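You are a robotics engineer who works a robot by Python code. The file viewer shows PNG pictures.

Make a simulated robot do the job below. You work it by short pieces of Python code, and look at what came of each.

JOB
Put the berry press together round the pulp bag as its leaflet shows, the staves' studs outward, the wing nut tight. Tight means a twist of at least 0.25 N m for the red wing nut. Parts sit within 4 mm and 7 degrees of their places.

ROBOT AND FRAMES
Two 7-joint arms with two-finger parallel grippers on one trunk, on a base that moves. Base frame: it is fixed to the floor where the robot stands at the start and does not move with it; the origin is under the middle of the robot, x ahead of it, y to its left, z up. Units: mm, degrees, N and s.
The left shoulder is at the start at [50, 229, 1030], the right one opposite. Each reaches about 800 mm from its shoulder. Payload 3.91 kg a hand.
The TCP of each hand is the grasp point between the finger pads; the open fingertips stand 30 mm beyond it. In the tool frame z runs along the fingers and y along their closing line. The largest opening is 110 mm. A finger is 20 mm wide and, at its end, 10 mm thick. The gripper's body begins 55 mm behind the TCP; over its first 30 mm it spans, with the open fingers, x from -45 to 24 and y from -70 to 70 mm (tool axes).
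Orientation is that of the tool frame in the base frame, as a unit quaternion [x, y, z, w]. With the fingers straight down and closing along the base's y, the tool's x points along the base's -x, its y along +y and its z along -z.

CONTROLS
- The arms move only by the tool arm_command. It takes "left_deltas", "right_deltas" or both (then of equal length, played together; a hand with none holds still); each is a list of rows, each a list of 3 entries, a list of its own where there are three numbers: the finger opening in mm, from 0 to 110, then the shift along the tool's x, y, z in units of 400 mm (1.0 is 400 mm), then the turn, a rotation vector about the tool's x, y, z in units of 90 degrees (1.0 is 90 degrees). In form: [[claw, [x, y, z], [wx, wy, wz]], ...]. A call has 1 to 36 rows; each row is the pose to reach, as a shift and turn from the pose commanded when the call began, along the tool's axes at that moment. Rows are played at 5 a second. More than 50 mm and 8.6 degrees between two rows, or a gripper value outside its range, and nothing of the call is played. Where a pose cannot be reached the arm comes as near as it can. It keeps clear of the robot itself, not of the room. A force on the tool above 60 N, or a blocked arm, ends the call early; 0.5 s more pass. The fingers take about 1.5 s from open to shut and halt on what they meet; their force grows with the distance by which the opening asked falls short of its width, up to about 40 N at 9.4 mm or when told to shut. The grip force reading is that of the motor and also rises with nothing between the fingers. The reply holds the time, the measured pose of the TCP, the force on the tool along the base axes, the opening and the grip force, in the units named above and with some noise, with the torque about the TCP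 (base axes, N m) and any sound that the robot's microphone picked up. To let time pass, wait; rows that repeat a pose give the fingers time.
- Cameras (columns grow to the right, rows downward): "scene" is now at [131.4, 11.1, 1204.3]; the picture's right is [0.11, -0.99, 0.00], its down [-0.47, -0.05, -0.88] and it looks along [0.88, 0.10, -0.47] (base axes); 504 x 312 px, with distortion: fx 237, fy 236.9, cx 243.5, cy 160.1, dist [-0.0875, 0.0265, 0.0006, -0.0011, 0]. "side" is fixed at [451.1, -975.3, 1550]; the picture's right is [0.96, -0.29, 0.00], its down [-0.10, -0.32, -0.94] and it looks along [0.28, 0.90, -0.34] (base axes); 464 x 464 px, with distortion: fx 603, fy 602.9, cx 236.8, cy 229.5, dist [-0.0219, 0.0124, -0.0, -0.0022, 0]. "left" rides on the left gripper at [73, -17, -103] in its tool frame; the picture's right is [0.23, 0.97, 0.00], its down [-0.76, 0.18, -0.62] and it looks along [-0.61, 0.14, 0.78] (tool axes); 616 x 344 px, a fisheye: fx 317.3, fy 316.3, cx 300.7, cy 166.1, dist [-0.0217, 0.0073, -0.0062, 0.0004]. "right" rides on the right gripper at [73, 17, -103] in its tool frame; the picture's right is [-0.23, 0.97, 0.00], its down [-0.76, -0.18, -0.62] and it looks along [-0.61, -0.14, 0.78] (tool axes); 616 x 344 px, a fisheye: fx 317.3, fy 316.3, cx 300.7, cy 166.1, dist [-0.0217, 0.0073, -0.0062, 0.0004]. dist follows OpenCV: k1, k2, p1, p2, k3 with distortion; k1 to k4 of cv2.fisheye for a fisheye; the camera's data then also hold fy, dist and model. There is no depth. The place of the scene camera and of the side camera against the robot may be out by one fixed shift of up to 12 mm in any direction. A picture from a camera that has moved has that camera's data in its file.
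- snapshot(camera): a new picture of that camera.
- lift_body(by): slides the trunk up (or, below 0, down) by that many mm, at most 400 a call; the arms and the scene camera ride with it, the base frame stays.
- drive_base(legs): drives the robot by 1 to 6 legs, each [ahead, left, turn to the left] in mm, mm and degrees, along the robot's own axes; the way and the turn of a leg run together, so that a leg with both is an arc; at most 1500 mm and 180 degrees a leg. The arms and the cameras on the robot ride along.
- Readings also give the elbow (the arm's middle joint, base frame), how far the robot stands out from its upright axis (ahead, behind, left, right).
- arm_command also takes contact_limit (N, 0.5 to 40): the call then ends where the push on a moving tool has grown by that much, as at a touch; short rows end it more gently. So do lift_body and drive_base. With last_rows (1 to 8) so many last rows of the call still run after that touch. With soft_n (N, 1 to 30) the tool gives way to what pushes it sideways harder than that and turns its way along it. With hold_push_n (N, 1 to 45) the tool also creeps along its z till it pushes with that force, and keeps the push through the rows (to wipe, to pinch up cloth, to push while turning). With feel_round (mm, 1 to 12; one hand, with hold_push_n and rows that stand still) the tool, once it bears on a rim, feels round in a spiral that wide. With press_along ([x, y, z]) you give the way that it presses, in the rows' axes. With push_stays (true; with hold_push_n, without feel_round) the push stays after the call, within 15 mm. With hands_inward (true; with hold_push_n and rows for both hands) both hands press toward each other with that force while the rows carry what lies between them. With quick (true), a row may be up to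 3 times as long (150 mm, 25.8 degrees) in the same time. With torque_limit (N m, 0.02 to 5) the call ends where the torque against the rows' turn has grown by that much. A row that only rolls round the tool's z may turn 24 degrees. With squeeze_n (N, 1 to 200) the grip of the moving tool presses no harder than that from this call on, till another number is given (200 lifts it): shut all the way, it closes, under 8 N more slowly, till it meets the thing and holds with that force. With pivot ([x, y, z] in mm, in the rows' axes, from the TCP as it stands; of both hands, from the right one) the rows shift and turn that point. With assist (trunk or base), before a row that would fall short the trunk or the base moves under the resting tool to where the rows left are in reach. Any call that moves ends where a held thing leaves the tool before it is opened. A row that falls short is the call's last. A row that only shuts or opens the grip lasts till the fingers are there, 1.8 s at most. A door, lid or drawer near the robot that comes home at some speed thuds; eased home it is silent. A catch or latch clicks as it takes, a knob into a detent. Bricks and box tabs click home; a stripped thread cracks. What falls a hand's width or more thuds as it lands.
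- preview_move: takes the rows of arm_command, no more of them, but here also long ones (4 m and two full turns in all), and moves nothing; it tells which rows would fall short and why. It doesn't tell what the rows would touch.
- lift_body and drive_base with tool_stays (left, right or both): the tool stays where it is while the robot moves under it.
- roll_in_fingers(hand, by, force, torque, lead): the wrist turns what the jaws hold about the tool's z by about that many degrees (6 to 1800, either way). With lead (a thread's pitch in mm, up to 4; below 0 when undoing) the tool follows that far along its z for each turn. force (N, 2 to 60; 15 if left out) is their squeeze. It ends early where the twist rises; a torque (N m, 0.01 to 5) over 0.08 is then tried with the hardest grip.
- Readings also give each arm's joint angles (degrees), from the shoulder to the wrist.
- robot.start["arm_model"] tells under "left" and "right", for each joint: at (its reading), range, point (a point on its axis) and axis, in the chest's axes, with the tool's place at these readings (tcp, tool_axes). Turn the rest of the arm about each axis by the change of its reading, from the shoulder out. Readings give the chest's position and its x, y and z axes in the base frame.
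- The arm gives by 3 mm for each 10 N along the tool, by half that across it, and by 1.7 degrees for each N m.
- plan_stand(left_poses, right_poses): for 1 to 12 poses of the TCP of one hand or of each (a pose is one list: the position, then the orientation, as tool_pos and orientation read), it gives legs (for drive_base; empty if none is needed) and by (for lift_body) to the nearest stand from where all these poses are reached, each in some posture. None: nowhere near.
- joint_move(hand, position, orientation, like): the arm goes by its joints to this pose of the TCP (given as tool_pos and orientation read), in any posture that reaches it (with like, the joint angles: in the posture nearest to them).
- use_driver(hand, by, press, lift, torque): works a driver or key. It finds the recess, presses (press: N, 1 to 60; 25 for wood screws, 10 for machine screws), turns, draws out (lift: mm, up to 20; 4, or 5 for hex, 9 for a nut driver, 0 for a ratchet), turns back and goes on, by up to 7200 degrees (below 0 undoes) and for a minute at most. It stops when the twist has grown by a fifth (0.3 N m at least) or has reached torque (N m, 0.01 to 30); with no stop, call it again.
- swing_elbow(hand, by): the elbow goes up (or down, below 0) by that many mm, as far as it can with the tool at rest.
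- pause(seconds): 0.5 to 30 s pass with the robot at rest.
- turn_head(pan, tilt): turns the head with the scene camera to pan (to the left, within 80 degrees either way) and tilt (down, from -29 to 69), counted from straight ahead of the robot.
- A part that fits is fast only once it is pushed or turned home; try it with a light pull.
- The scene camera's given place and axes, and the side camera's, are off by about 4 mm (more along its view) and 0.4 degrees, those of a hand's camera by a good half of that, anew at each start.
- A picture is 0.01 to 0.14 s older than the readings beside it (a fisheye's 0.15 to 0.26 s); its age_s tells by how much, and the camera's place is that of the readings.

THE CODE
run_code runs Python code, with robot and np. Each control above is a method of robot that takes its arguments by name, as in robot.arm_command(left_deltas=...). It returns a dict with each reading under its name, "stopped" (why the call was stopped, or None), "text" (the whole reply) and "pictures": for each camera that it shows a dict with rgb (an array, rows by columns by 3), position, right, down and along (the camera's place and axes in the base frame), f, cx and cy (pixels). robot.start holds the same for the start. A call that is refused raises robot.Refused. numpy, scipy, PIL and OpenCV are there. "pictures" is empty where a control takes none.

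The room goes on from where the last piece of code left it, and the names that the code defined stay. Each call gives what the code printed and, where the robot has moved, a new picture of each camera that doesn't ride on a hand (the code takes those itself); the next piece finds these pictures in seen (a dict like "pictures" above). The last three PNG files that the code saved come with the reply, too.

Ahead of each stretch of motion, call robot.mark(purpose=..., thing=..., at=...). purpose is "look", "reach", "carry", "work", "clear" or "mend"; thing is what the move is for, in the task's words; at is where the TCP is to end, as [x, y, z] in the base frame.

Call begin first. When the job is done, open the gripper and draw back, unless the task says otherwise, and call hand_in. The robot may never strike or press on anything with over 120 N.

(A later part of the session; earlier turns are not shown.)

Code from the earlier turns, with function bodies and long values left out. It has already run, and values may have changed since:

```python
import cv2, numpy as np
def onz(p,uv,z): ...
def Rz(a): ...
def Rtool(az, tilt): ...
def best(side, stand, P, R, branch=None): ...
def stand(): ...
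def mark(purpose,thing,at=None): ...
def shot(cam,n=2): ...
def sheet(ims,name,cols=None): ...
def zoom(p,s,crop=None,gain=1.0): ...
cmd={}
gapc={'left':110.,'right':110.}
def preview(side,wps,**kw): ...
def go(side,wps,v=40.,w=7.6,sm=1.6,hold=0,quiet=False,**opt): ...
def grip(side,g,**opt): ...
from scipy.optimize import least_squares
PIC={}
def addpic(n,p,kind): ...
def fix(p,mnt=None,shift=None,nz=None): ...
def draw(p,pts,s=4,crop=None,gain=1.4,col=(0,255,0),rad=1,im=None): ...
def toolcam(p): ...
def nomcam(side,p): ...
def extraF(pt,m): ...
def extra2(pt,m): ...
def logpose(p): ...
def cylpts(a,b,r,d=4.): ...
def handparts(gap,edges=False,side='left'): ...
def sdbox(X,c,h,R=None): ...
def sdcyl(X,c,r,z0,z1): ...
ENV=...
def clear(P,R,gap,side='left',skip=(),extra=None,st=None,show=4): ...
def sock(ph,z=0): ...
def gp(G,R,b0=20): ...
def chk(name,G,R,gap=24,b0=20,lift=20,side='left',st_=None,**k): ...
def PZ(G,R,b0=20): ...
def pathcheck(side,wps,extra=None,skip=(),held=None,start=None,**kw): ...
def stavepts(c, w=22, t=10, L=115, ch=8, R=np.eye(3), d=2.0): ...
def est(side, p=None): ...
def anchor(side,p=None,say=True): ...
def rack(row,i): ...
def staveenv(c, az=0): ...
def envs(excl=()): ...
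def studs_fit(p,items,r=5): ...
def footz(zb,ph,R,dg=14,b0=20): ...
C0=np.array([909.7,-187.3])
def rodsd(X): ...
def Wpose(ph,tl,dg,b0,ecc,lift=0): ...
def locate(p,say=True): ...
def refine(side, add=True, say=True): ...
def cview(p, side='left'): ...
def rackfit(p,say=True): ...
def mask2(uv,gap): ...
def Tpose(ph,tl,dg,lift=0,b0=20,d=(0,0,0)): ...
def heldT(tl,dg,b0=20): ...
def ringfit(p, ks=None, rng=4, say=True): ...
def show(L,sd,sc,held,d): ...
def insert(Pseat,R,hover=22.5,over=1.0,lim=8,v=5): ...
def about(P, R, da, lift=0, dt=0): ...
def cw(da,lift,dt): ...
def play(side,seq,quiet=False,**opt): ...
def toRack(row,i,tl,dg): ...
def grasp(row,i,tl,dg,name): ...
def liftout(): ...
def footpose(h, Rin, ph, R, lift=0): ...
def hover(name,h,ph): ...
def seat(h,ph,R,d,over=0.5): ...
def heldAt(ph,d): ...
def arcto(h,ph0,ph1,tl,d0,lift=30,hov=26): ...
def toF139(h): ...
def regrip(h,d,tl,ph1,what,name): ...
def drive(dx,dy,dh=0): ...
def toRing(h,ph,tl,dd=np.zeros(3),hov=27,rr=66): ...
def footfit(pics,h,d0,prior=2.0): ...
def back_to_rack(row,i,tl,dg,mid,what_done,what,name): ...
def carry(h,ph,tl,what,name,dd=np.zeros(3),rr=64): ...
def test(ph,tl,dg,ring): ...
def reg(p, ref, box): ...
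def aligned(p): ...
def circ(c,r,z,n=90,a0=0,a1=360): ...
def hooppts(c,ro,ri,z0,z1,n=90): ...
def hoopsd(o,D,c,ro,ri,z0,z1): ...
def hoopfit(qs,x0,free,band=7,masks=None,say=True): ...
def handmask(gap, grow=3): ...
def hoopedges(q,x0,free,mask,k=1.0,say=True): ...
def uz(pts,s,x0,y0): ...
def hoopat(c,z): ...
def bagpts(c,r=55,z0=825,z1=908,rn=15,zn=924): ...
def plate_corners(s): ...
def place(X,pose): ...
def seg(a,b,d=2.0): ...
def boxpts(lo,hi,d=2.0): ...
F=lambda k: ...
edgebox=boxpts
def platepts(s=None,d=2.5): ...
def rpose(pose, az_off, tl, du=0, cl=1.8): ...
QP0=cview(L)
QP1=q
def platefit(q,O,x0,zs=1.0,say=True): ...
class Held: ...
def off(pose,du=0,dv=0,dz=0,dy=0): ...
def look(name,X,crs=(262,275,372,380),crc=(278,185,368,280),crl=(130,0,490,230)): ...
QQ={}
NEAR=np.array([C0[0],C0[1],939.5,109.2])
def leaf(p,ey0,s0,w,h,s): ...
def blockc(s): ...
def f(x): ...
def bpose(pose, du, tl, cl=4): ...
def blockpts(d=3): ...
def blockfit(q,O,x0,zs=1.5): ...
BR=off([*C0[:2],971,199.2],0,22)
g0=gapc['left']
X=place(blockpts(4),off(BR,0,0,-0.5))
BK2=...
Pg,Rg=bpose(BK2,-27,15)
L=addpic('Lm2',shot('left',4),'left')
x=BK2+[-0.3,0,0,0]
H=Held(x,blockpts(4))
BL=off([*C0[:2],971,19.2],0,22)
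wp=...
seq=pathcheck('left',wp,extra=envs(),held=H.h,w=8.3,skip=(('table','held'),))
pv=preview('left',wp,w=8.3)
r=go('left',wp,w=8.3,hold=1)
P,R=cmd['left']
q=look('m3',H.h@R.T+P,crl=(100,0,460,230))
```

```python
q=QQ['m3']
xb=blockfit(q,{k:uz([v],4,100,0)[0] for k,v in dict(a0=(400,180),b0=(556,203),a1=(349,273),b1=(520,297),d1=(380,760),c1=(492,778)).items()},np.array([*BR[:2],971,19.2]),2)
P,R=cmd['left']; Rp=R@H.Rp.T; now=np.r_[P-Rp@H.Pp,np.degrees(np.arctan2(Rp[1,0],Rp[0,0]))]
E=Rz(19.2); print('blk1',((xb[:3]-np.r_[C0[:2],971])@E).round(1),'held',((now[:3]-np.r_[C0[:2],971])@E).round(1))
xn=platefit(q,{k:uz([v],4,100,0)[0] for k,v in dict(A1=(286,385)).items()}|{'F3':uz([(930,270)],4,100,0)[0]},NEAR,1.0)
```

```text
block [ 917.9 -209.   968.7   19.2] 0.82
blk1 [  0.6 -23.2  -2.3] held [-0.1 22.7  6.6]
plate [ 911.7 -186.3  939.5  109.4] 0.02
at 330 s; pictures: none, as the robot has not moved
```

```python
BT=off(BL,0.6,-0.7,0,0)
r=go('left',[H.wp(off(BT,0,0,3,0),3),H.wp(off(BT,0,0,-2.0,0),3)],sm=0.8,contact_limit=4)
P,R=cmd['left']; q=look('m4',H.h@R.T+P,crl=(100,0,460,230))
```

```text
left t 330.7 P [ 871.1 -178.9 1003.1] az,tilt,roll (199.2, 14.9, -0.1) F [-0.1 -0.5 -0.4] M [0.   0.02 0.02] gap 18.6 gf 40.1 q [ 97   9 -90  62  81 -97 101] elb [ 770.   99. 1162.] cz 1127.2 stop None
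    ["left joints allow a turn about the tool's z of: [270.0, -70.0]"]
    err [ 0.3 -0.6 -1.4] [-0.12  0.03 -0.02] rows 4
at 331 s; pictures: scene, side, a.png, b.png
```

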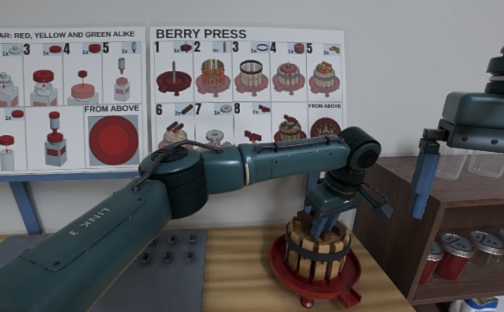

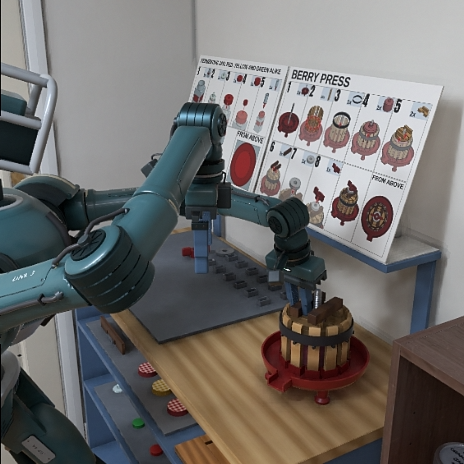

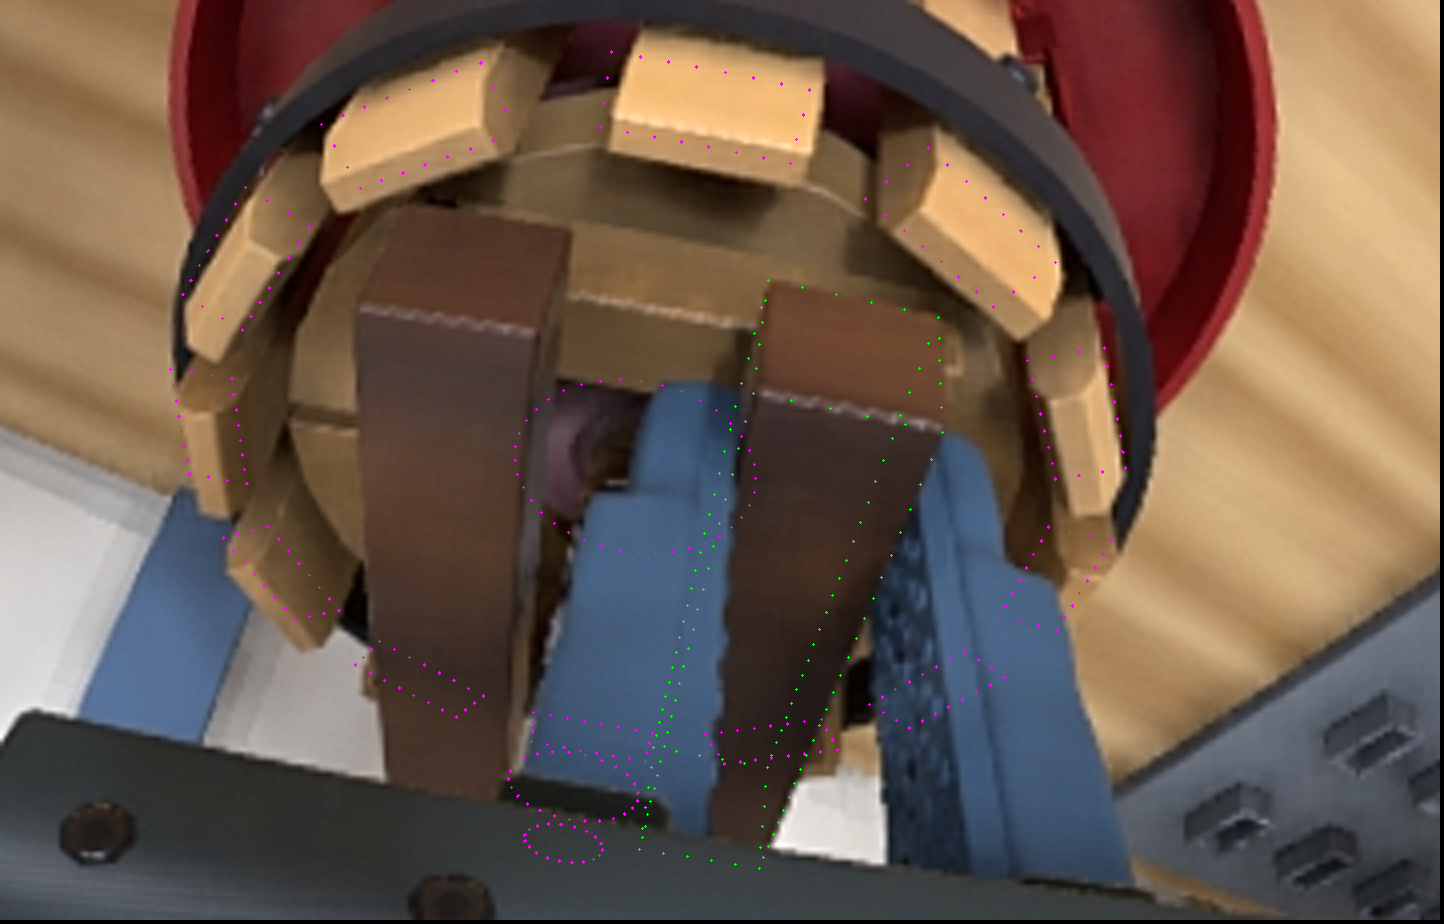

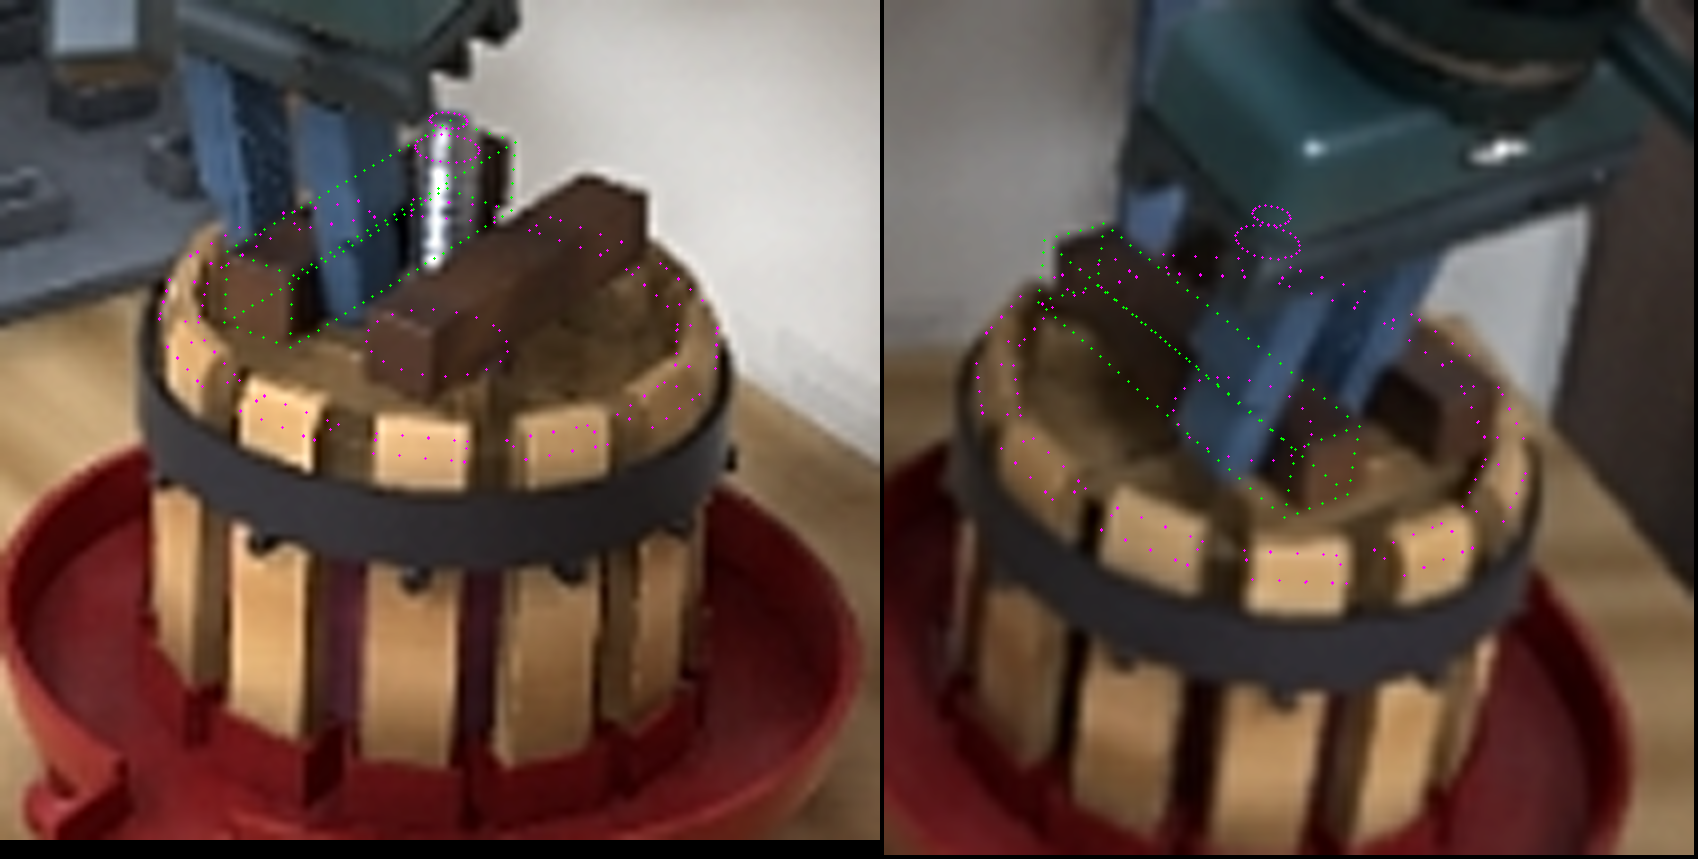

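```python
q=QQ['m4']
xb=blockfit(q,{k:uz([v],4,100,0)[0] for k,v in dict(a0=(405,205),b0=(571,232),a1=(358,307),b1=(536,333)).items()},np.array([*BR[:2],968,19.2]),2)
P,R=cmd['left']; Rp=R@H.Rp.T; now=np.r_[P-Rp@H.Pp,np.degrees(np.arctan2(Rp[1,0],Rp[0,0]))]
print('blk1',((xb[:3]-np.r_[C0[:2],971])@E).round(1),'held',((now[:3]-np.r_[C0[:2],971])@E).round(1))
r=go('left',[(P+[0,0,-3],R,None,2)],contact_limit=3)
```

```text
block [ 918.8 -207.3  964.5   19.4] 0.71
blk1 [  2.  -21.9  -6.5] held [ 0.6 21.3 -2. ]
left t 332.0 P [ 870.8 -178.4 1003.3] az,tilt,roll (199.2, 14.9, -0.1) F [-0.2  0.7  0.9] M [-0.01  0.   -0.02] gap 18.7 gf 39.6 q [ 97   9 -90  62  80 -97 101] elb [ 770.   98. 1168.] cz 1127.2 stop stopped in row 4 (left hand): the force on the tool changed by as much as was asked; the commanded pose now lies on the row's line, as far along as the tool got
    ["left joints allow a turn about the tool's z of: [270.0, -70.0]", "stopped in row 4 (left hand): the force on the tool changed by as much as was asked; the commanded pose now lies on the row's line, as far along as the tool got"]
at 332 s; pictures: scene, side
```

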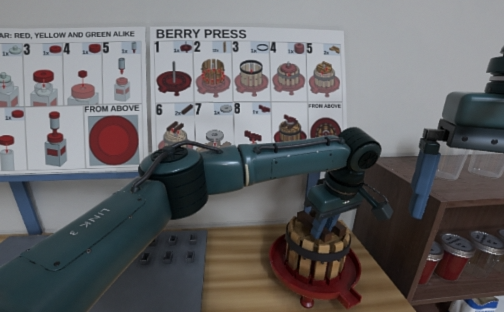

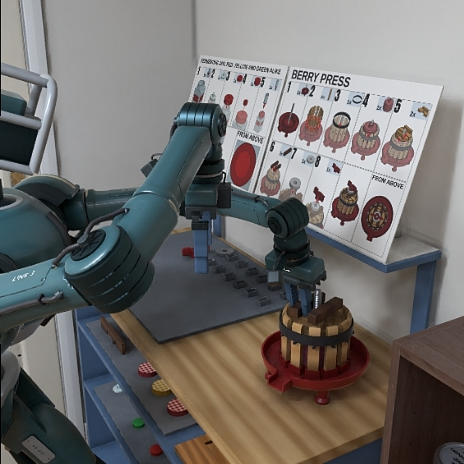

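```python
sheet([zoom(QP0,7,(215,0,365,100),1.5),zoom(QP1,7,(115,0,215,90),1.5),zoom(PIC['Lg12'],6,(310,0,485,135),1.7),zoom(PIC['Lg10'],6,(445,25,550,130),1.7)],'a.png',2)
```

```text
at 332 s; pictures: a.png
```

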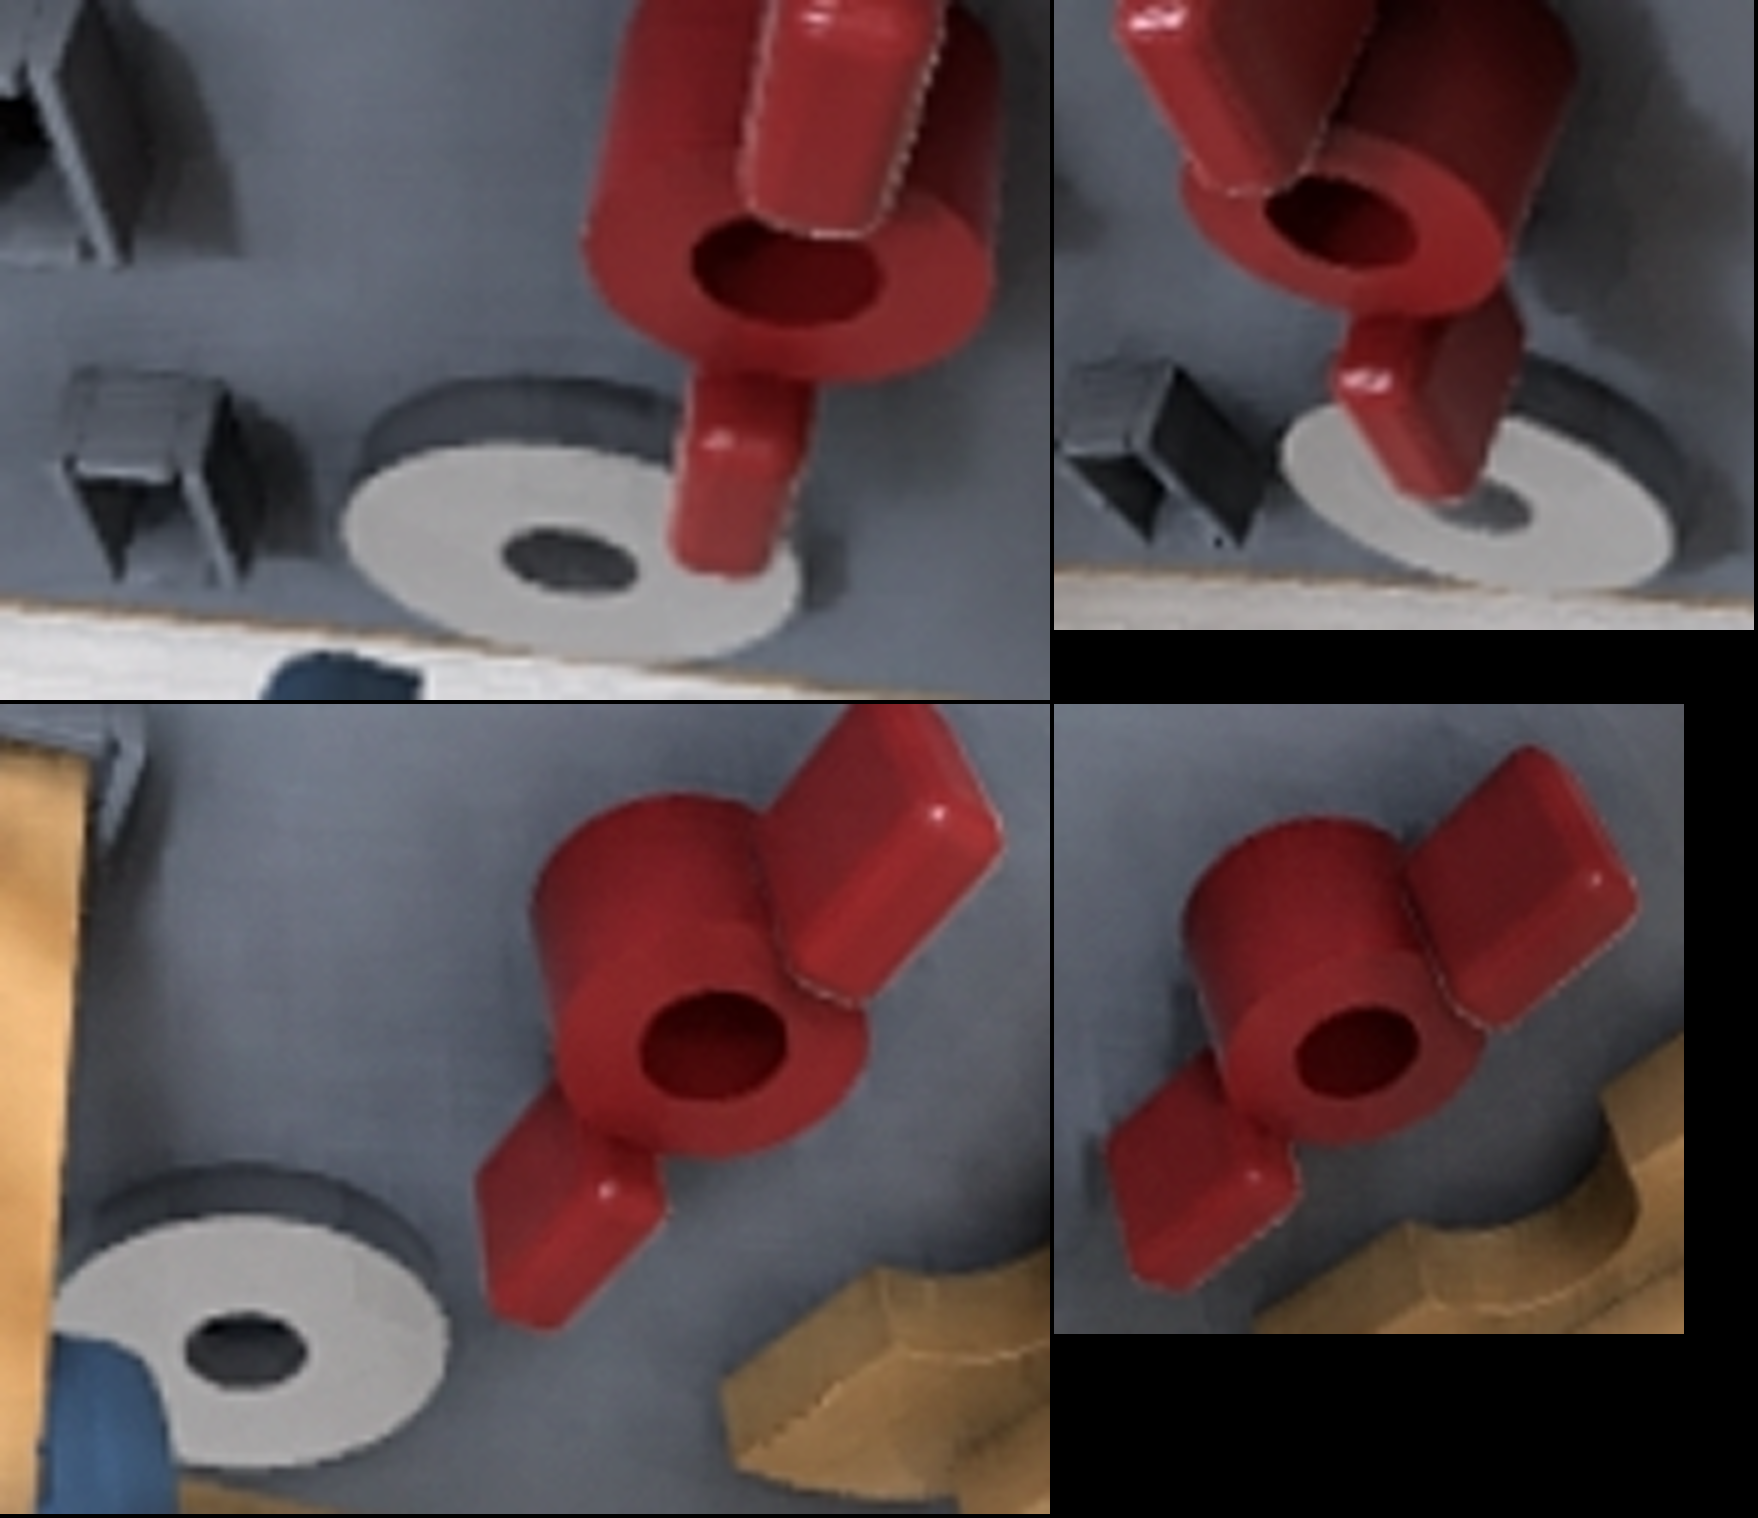

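```python
def U(pts,s,x0,y0,ox=0,oy=0): return uz([(a-ox,b-oy) for a,b in pts],s,x0,y0)
V=[(QP0,dict(wt=U([(342,525),(400,460),(500,443),(650,463),(803,588),(760,640),(620,664),(470,632),(380,583)],7,215,0),wb=U([(400,400),(520,375),(650,392)],7,215,0),wh=U([(500,553),(560,527),(638,568),(580,594)],7,215,0),nt=U([(583,240),(620,315),(700,362),(850,382),(950,355),(996,280)],7,215,0),nh=U([(692,265),(790,327),(885,270)],7,215,0))),
(QP1,dict(wt=U([(1282,455),(1320,408),(1560,435),(1640,485),(1675,545),(1630,587),(1480,586),(1370,550)],7,115,0,1054),wb=U([(1560,368),(1640,420)],7,115,0,1054),wh=U([(1533,513),(1490,531)],7,115,0,1054),nt=U([(1182,180),(1230,262),(1330,305),(1420,316),(1505,262),(1480,195),(1400,145)],7,115,0,1054),nh=U([(1265,212),(1340,263),(1418,235),(1360,188)],7,115,0,1054))),
(F('Lg12'),dict(wt=U([(60,1310),(150,1235),(260,1215),(380,1245),(449,1335),(390,1432),(250,1470)],6,310,0,0,704),wb=U([(130,1200),(260,1163),(370,1195)],6,310,0,0,704),wh=U([(184,1350),(246,1312),(307,1350),(245,1390)],6,310,0,0,704),nt=U([(868,1045),(810,1128),(710,1160),(600,1130),(552,1060)],6,310,0,0,704),nh=U([(640,1050),(715,990),(788,1040),(712,1102)],6,310,0,0,704),nb=U([(680,793),(590,820),(535,890)],6,310,0,0,704))),
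(F('Lg10'),dict(nt=U([(1483,1045),(1420,1118),(1330,1143),(1228,1080)],6,445,25,1054,704),nh=U([(1295,1057),(1360,1008),(1420,1043),(1355,1098)],6,445,25,1054,704),nb=U([(1320,817),(1230,845),(1185,915)],6,445,25,1054,704)))]
def f(x):
    wc=x[0:2]; nc=x[2:4]; z0,wr,wh,wt,nr,nh,nt=x[4:11]; res=[]
    for j,(q,o) in enumerate(V):
        d=x[11+3*j:14+3*j]
        for k,uv in o.items():
            c,r_,z={'wt':(wc,wr,wt),'wb':(wc,wr,0),'wh':(wc,wh,wt),'nt':(nc,nr,nt),'nh':(nc,nh,nt),'nb':(nc,nr,0)}[k]
            res.append((np.linalg.norm(onz(q,uv,z0+z+d[2])[:,:2]-c-d[:2],axis=1)-r_)/0.4)
    return np.concatenate(res+[x[11:]/1.3,[(z0-827)/1.5]])
r=least_squares(f,np.r_[1066,483,977,506,827,28,9,10,18,8.5,30,np.zeros(12)],loss='soft_l1'); print(r.x.round(1),np.abs(r.fun).mean().round(2))
WN=r.x.copy()
def nutpts(ro=WN[8],hh_=WN[10],rw=46,z0=11,z1=36,tw=5.5,d=3):
    return np.concatenate([circ((0,0),ro,0,36),circ((0,0),ro,hh_,36),circ((0,0),WN[9],hh_,20),edgebox((15,-tw,z0),(rw,tw,z1),d),edgebox((-rw,-tw,z0),(-15,tw,z1),d)])
ims=[]
for j,(s,cr) in enumerate(((7,(270,0,380,100)),(7,(115,0,215,90)),(6,(380,0,485,115)),(6,(445,25,550,130)))):
    ims.append(draw(V[j][0],place(nutpts(),[*WN[2:4],WN[4],-12])+WN[11+3*j:14+3*j],s,cr,1.6))
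sheet(ims,'a.png',2)
```

```text
[1069.9  485.4  981.6  510.1  828.2   29.3    8.9    9.4   18.2    8.6   23.5    1.1   -1.8    0.1    1.     1.1    0.5   -1.3   -0.1    0.3   -0.8
    0.4   -0.1] 0.76
at 332 s; pictures: a.png
```

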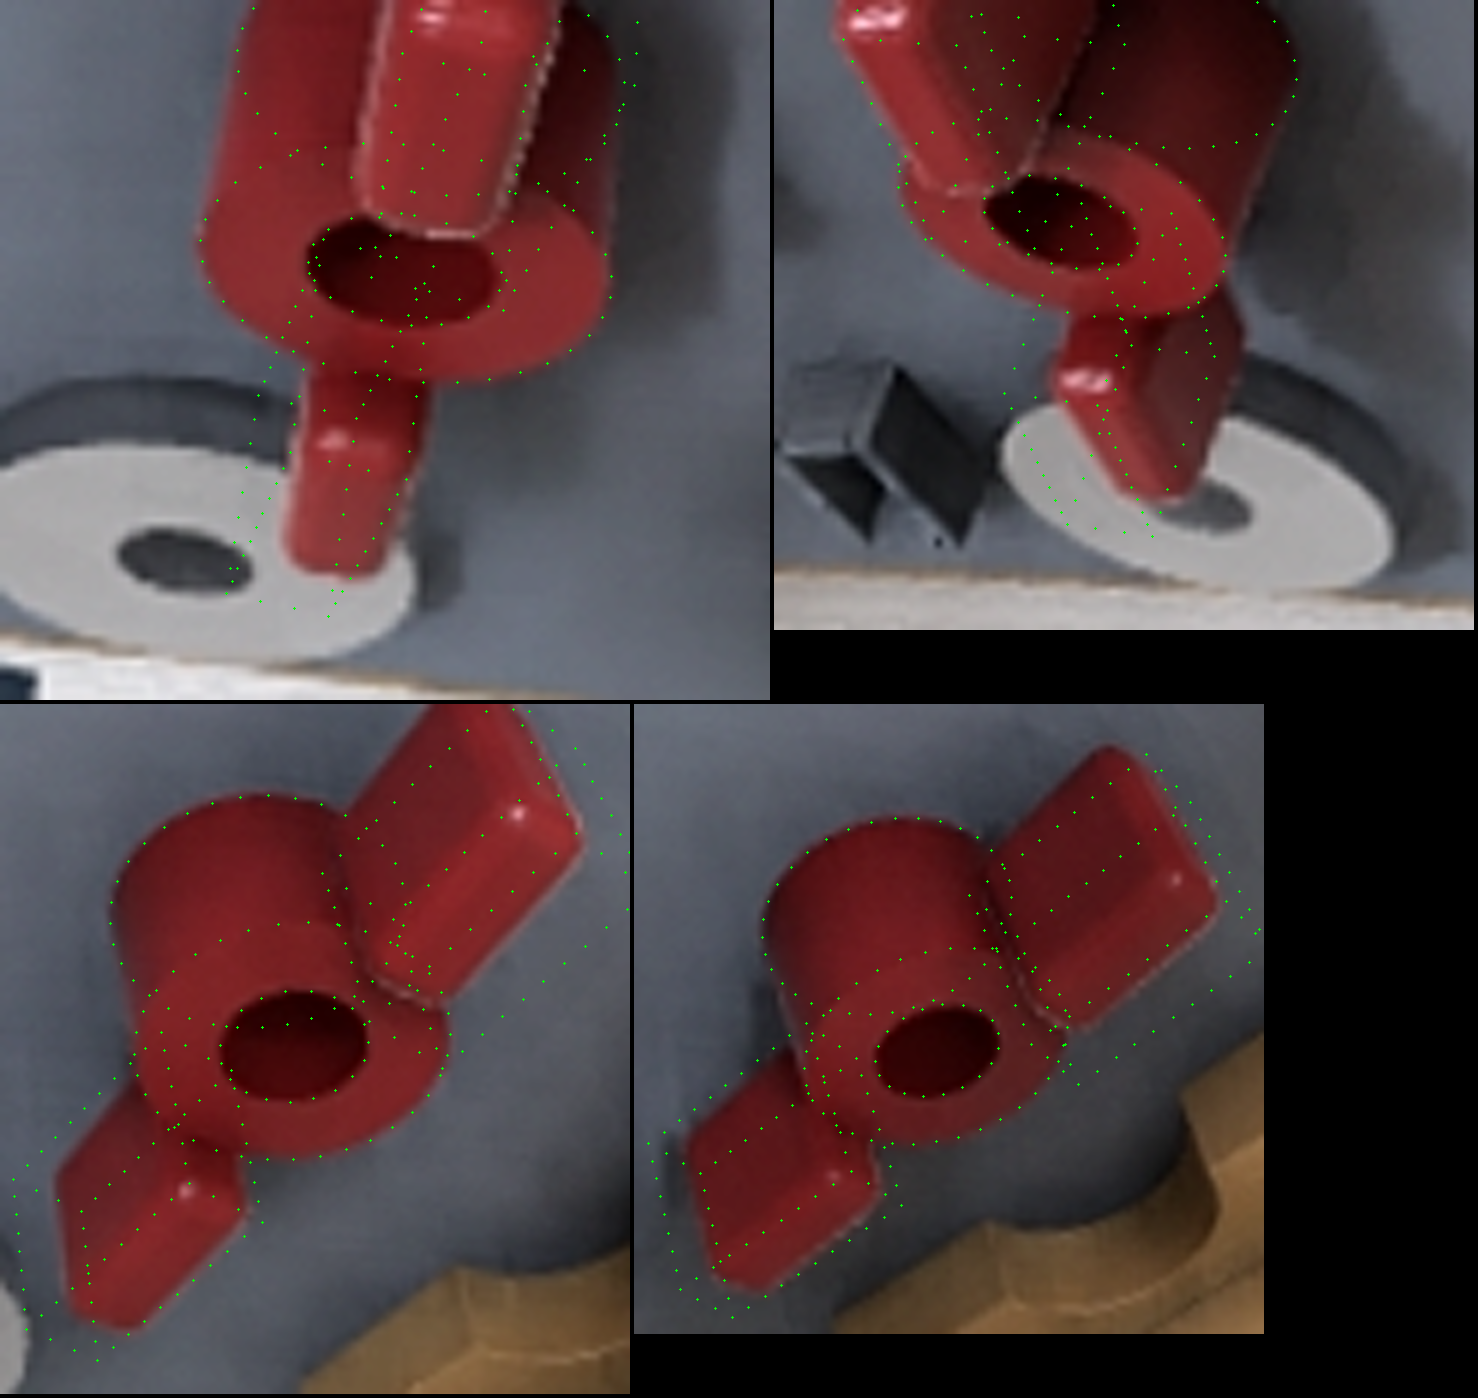

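```python
def boxenv(pose,lo,hi):
    lo=np.array(lo,float); hi=np.array(hi,float); pose=np.array(pose,float); E_=Rz(pose[3])
    def f(X):
        Y=abs((X-pose[:3])@E_-(lo+hi)/2)-(hi-lo)/2; return np.linalg.norm(np.maximum(Y,0),axis=1)+np.minimum(Y.max(1),0)
    return f
NUT=np.array([981.6,510.1,828,-5.])
ENV['blk1']=boxenv(BR,(-50,-10,0),(50,10,20)); ENV['blk2']=boxenv(BL,(-50,-10,0),(50,10,20))
ex={**envs(),'nutw':boxenv(NUT,(-47,-5.5,0),(47,5.5,34)),'nuth':boxenv(NUT,(-18,-18,0),(18,18,24)),'sf5':boxenv([1061.4,432.4,825,0],(-14,-7.8,0),(14,7.8,22)),'sn5':boxenv([986.4,432.4,825,0],(-14,-7.8,0),(14,7.8,22))}
WA=np.array([1070,485.4,828.0,0])
def wpose(c,az,tl,cl=1.8,xo=4.5):
    # the washer's axis crosses the fingertip xo toward the camera side; lowest corner cl above its underside
    R=Rtool(az,tl); a=np.radians(tl); G=np.r_[c[:2],c[2]+cl+(10-xo)*np.sin(a)]; return G-xo*R[:,0]-30*R[:,2],R
for az,tl in ((180,28),(180,32),(180,36),(170,32),(160,32),(190,32)):
    P,R=wpose(WA,az,tl); print(az,tl,clear(P,R,66,extra=ex,show=5,skip=('table',)),int(best('left',stand(),P,R,branch=-1)[0]))
Pg,Rg=wpose(WA,180,34); P,R=cmd['left']
wp=[(P-24*R[:,2],R,29,14),(P-46*R[:,2]+[-3,16,-4],R,32,25),([860,0,1030],Rtool(192,20),60),([935,300,990],Rtool(183,30),68),([990,465,945],Rg,68),(Pg-62*Rg[:,2],Rg,68,20)]
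g0=gapc['left']; gapc['left']=27
seq=pathcheck('left',wp,extra=ex,w=8.3,skip=('bag',)); pv=preview('left',wp,w=8.3); gapc['left']=g0; print(wp[-1][0])
```

```text
180 28 [(2.0, 'wrist', 'shelf'), (2.2, 'fing', 'sf5'), (17.2, 'wrist', 'leaflet'), (17.4, 'fing', 'nutw'), (36.3, 'body', 'nutw')] 55
180 32 [(2.2, 'fing', 'sf5'), (14.6, 'fing', 'nutw'), (15.0, 'wrist', 'shelf'), (29.1, 'wrist', 'leaflet'), (32.5, 'body', 'nutw')] 60
180 36 [(1.6, 'fing', 'sf5'), (12.0, 'fing', 'nutw'), (28.3, 'body', 'nutw'), (29.1, 'wrist', 'shelf'), (38.1, 'fing', 'nuth')] 60
170 32 [(0.7, 'fing', 'sf5'), (14.0, 'wrist', 'shelf'), (21.7, 'fing', 'nutw'), (28.3, 'wrist', 'leaflet'), (32.5, 'body', 'nutw')] 55
160 32 [(0.6, 'fing', 'sf5'), (11.4, 'wrist', 'shelf'), (26.2, 'wrist', 'leaflet'), (29.0, 'fing', 'nutw'), (32.5, 'body', 'nutw')] 48
190 32 [(0.3, 'fing', 'sf5'), (8.5, 'fing', 'nutw'), (14.0, 'wrist', 'shelf'), (28.3, 'wrist', 'leaflet'), (32.5, 'body', 'nutw')] 63
24 rows; clear [(3.0, ('fing', 'blk2'), 0), (8.3, ('fing', 's139'), 0), (8.6, ('fing', 'blk1'), 0), (9.4, ('fing', 'rod'), 0), (12.5, ('fing', 's169'), 0)] marg 24 48
24 rows: every row is in reach
[1022.28  485.4   911.66]
at 332 s; pictures: scene, side
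```

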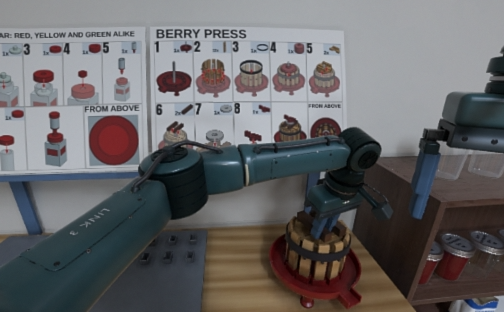

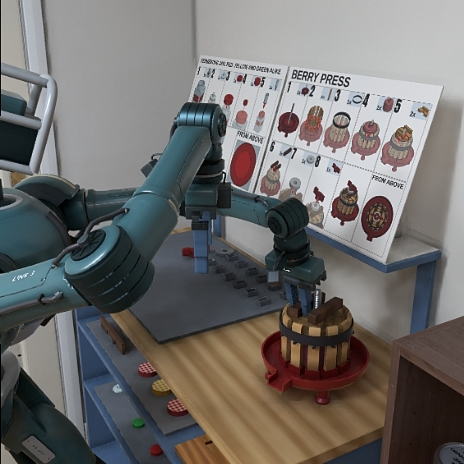

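```python
Pg,Rg=wpose(WA,180,36)
wp=[(P-24*R[:,2],R,29,14),(P-46*R[:,2]+[-3,16,-4],R,32,25),([860,0,1030],Rtool(192,21),60),([930,300,985],Rtool(183,32),68),([992,468,935],Rg,68),(Pg-55*Rg[:,2],Rg,68,20)]
g0=gapc['left']; gapc['left']=27
seq=pathcheck('left',wp,extra=ex,w=8.3,skip=('bag','blk1','blk2','rod','hoop')+tuple(envs())); gapc['left']=g0
mark('clear','second block',wp[1][0]); r=grip('left',27,quiet=True)
mark('reach','washer',Pg)
r=go('left',wp,w=8.3,hold=1); refine('left'); assert not r['stopped']
L=addpic('Lw1',shot('left',4),'left'); q=cview(L); QQ['w1']=q; addpic('scw1',shot('scene',4),'scene'); addpic('sdw1',shot('side',4),'side')
def washpts(n=60): return np.concatenate([circ((0,0),29.3,0,n),circ((0,0),29.3,9.5,n),circ((0,0),9,9.5,n//3)])
sheet([draw(q,np.concatenate([place(washpts(),WA),place(edgebox((-13.3,-7.6,0),(13.3,7.6,20),3),[1061.4,432.4,827,0])]),5,(150,0,480,150),1.5)],'a.png')
X=np.concatenate([place(blockpts(4),off(BR,0,0,-1.5)),place(blockpts(4),off(BL,0,0,-1.5))])
sheet([draw(fix(PIC['sdw1']),X,8,(262,275,372,380),1.4),draw(fix(PIC['scw1']),X,9,(278,185,368,280),1.4)],'b.png')
```

```text
24 rows; clear [(15.2, ('fing', 'nutw'), 23), (30.8, ('fing', 'sf5'), 23), (34.4, ('wrist', 'shelf'), 23), (38.4, ('fing', 'nuth'), 22), (39.0, ('wrist', 'leaflet'), 23)] marg 22 48
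left t 338.4 P [1023.7  484.2  904.4] az,tilt,roll (180.3, 36.1, -0.1) F [-0.6  0.8  0.3] M [ 0.01 -0.    0.02] gap 67.9 gf 0.0 q [  93   99 -105   78   84  -42   13] elb [ 618.  513. 1121.] cz 1127.6 stop None
    ["left joints allow a turn about the tool's z of: [180.0, -160.0]"]
    err [ 0.1 -1.2 -0. ] [-0.06 -0.13  0.25] rows 25
   refine [ 0.  -0.1  0.1] [ 0.   -0.02  0.  ] resid [ 0.1 -1.1  0.8]
at 338 s; pictures: scene, side, a.png, b.png
```

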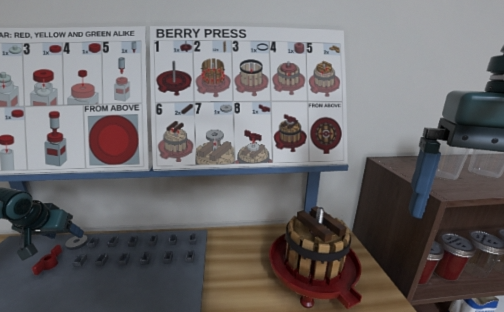

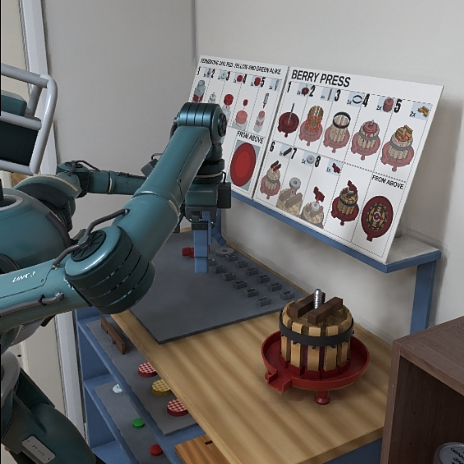

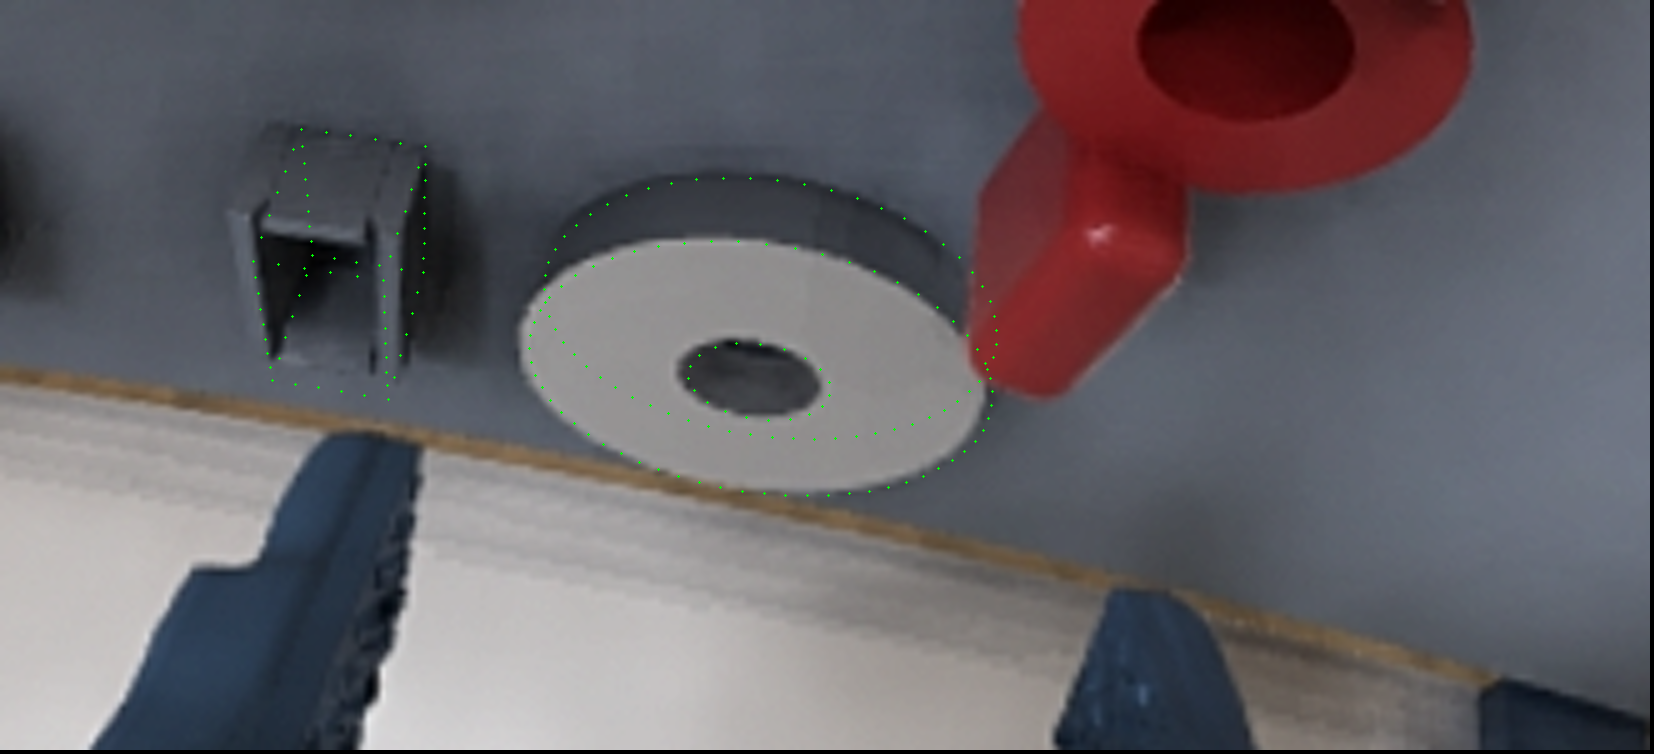

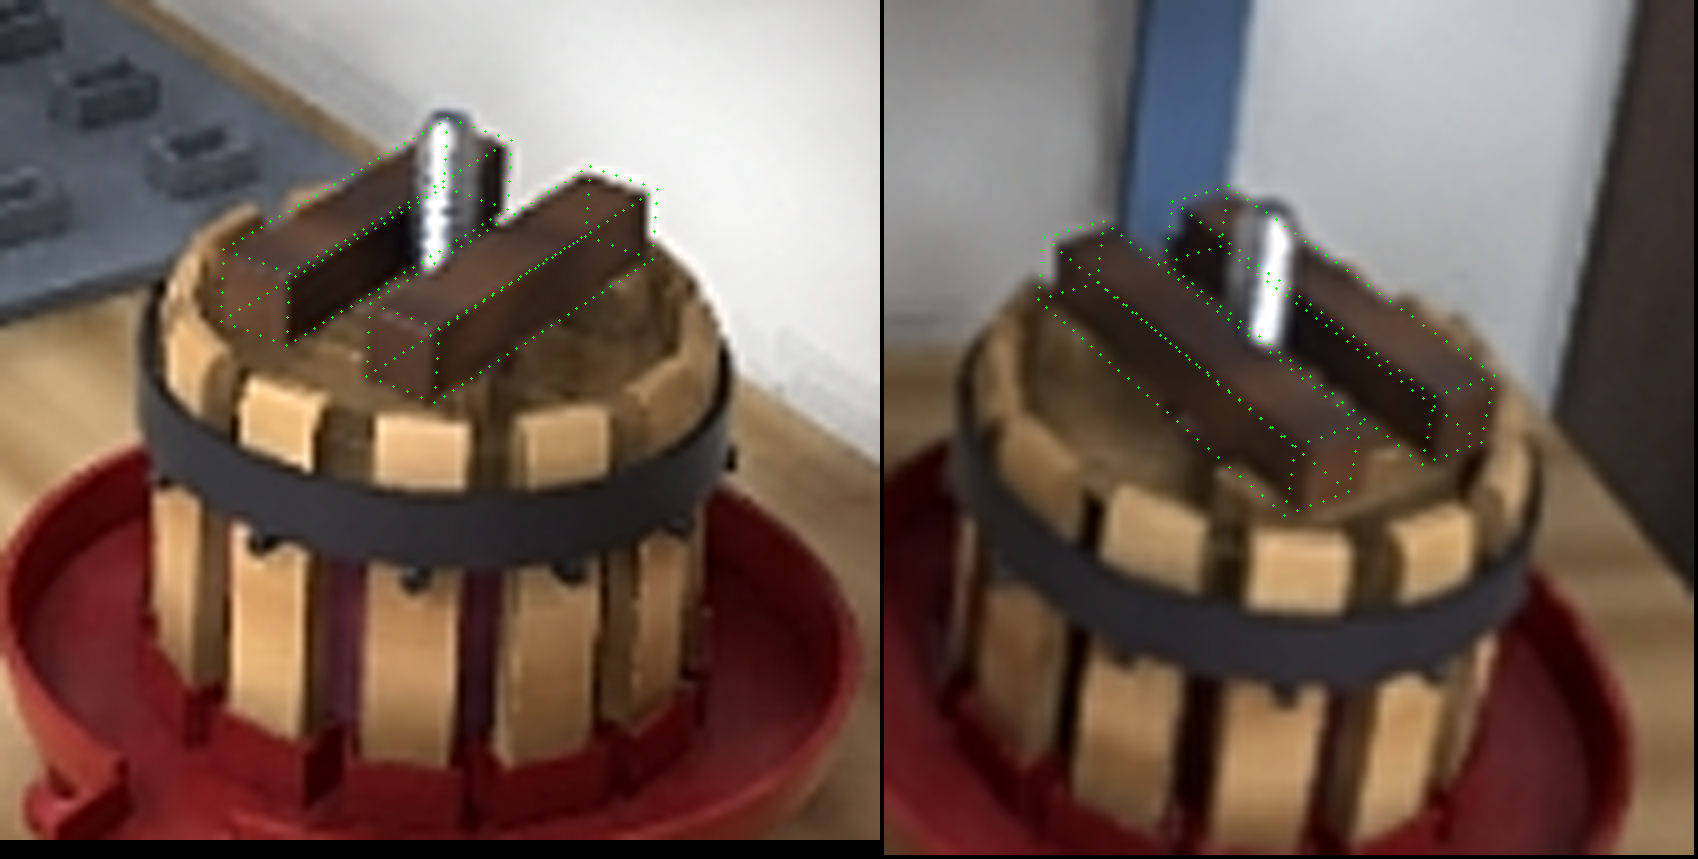

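```python
WA=np.array([1069.4,484.4,828.0,0]); Pg,Rg=wpose(WA+[0,1.3,0,0],180,36)
r=go('left',[(Pg-36*Rg[:,2],Rg,65,8),(Pg,Rg,65,5)],sm=0.8,contact_limit=4)
L=addpic('Lw2',shot('left',4),'left'); q=cview(L); QQ['w2']=q
sheet([draw(q,place(washpts(),WA),5,(150,0,480,210),1.5)],'a.png')
```

```text
left t 341.1 P [1055.7  486.1  860.5] az,tilt,roll (180.1, 36.1, -0.0) F [-1.6 -0.2  3.3] M [ 0.12 -0.02  0.07] gap 64.9 gf 0.4 q [  88   90 -111   66   96  -33    8] elb [ 660.  488. 1119.] cz 1127.7 stop None
    ["left joints allow a turn about the tool's z of: [180.0, -160.0]"]
    err [0.3 0.4 0.6] [-0.03 -0.14  0.14] rows 11
at 341 s; pictures: scene, side, a.png
```

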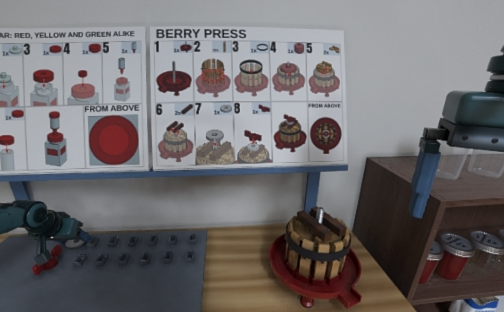

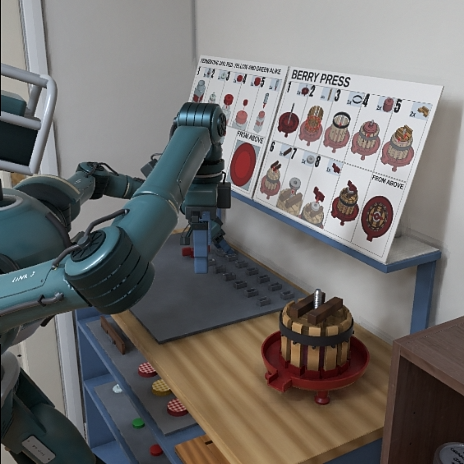

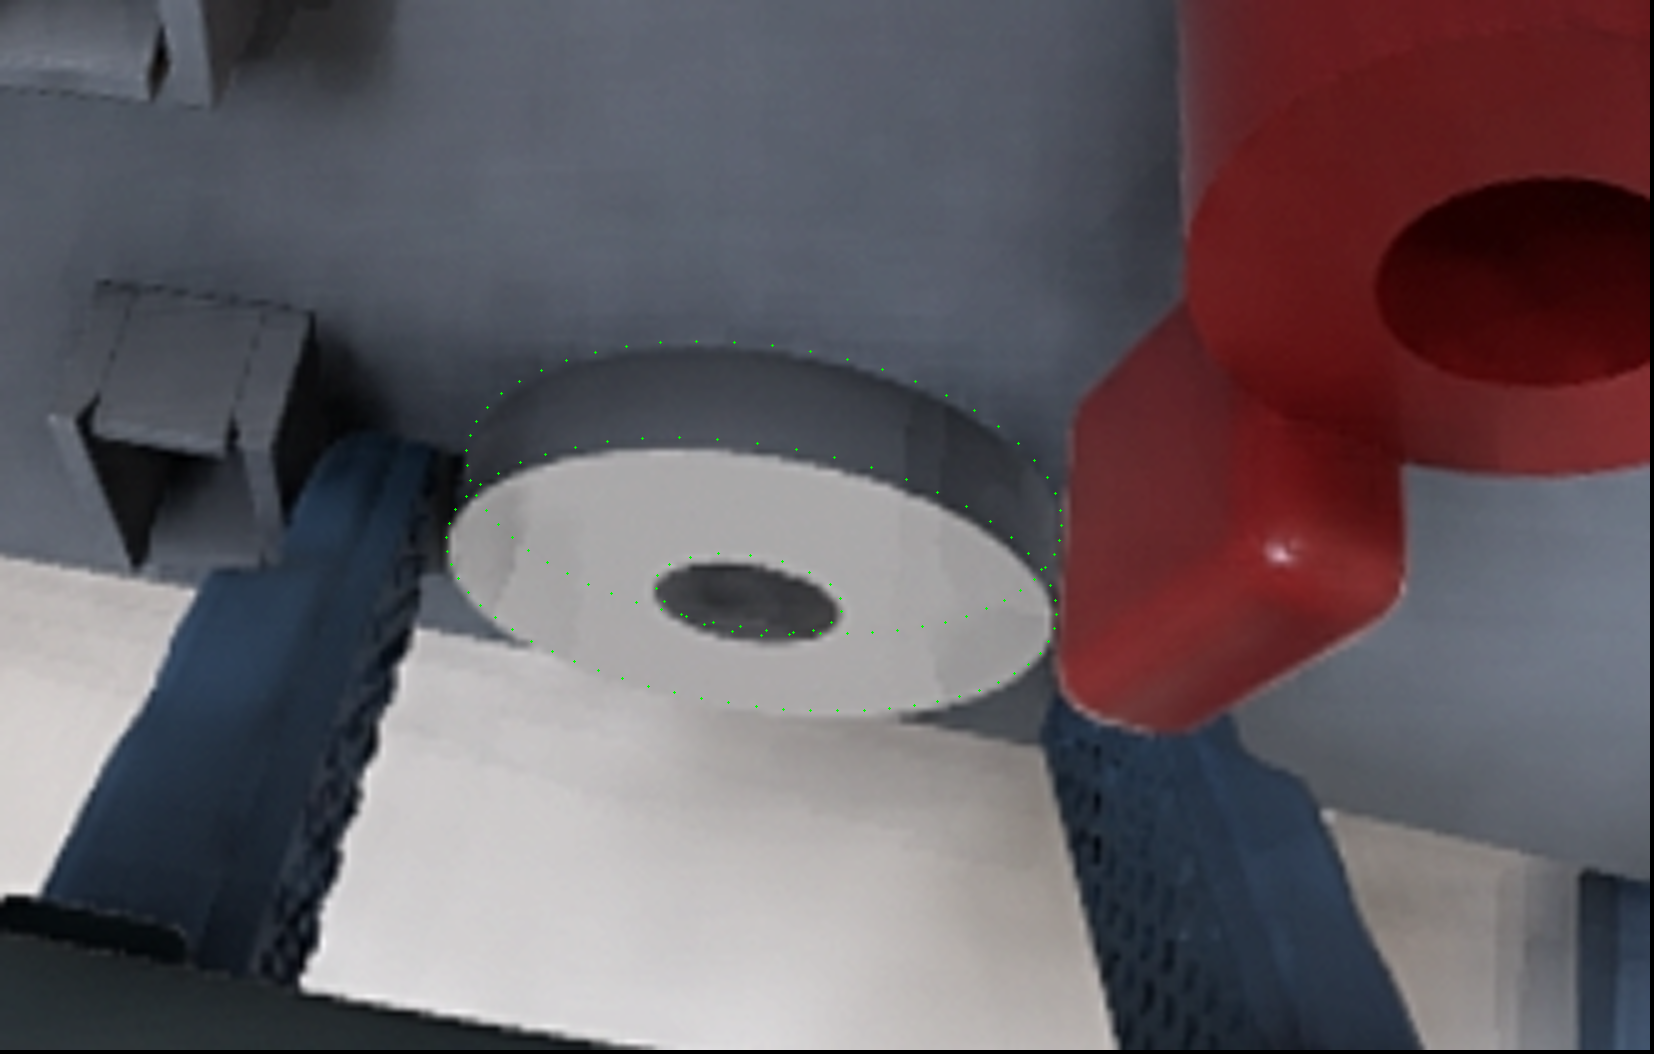

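```python
P,R=cmd['left']
r=play('left',[(P+[0,0,1.5],R,60.5)],quiet=True)
r=grip('left',0)
L=addpic('Lw3',shot('left',4),'left'); q=cview(L); QQ['w3']=q
sheet([draw(q,place(washpts(),WA+[0,1.3,0,0]),5,(150,0,480,210),1.5)],'a.png')
```

```text
left t 342.9 P [1055.3  486.1  860.1] az,tilt,roll (180.1, 36.1, -0.0) F [-0.1  0.5 -0.5] M [-0.03 -0.    0.02] gap 57.2 gf 39.6 q [  88   90 -111   66   95  -33    8] elb [ 661.  487. 1121.] cz 1127.6 stop None
    ["left joints allow a turn about the tool's z of: [180.0, -160.0]"]
at 343 s; pictures: scene, side, a.png
```

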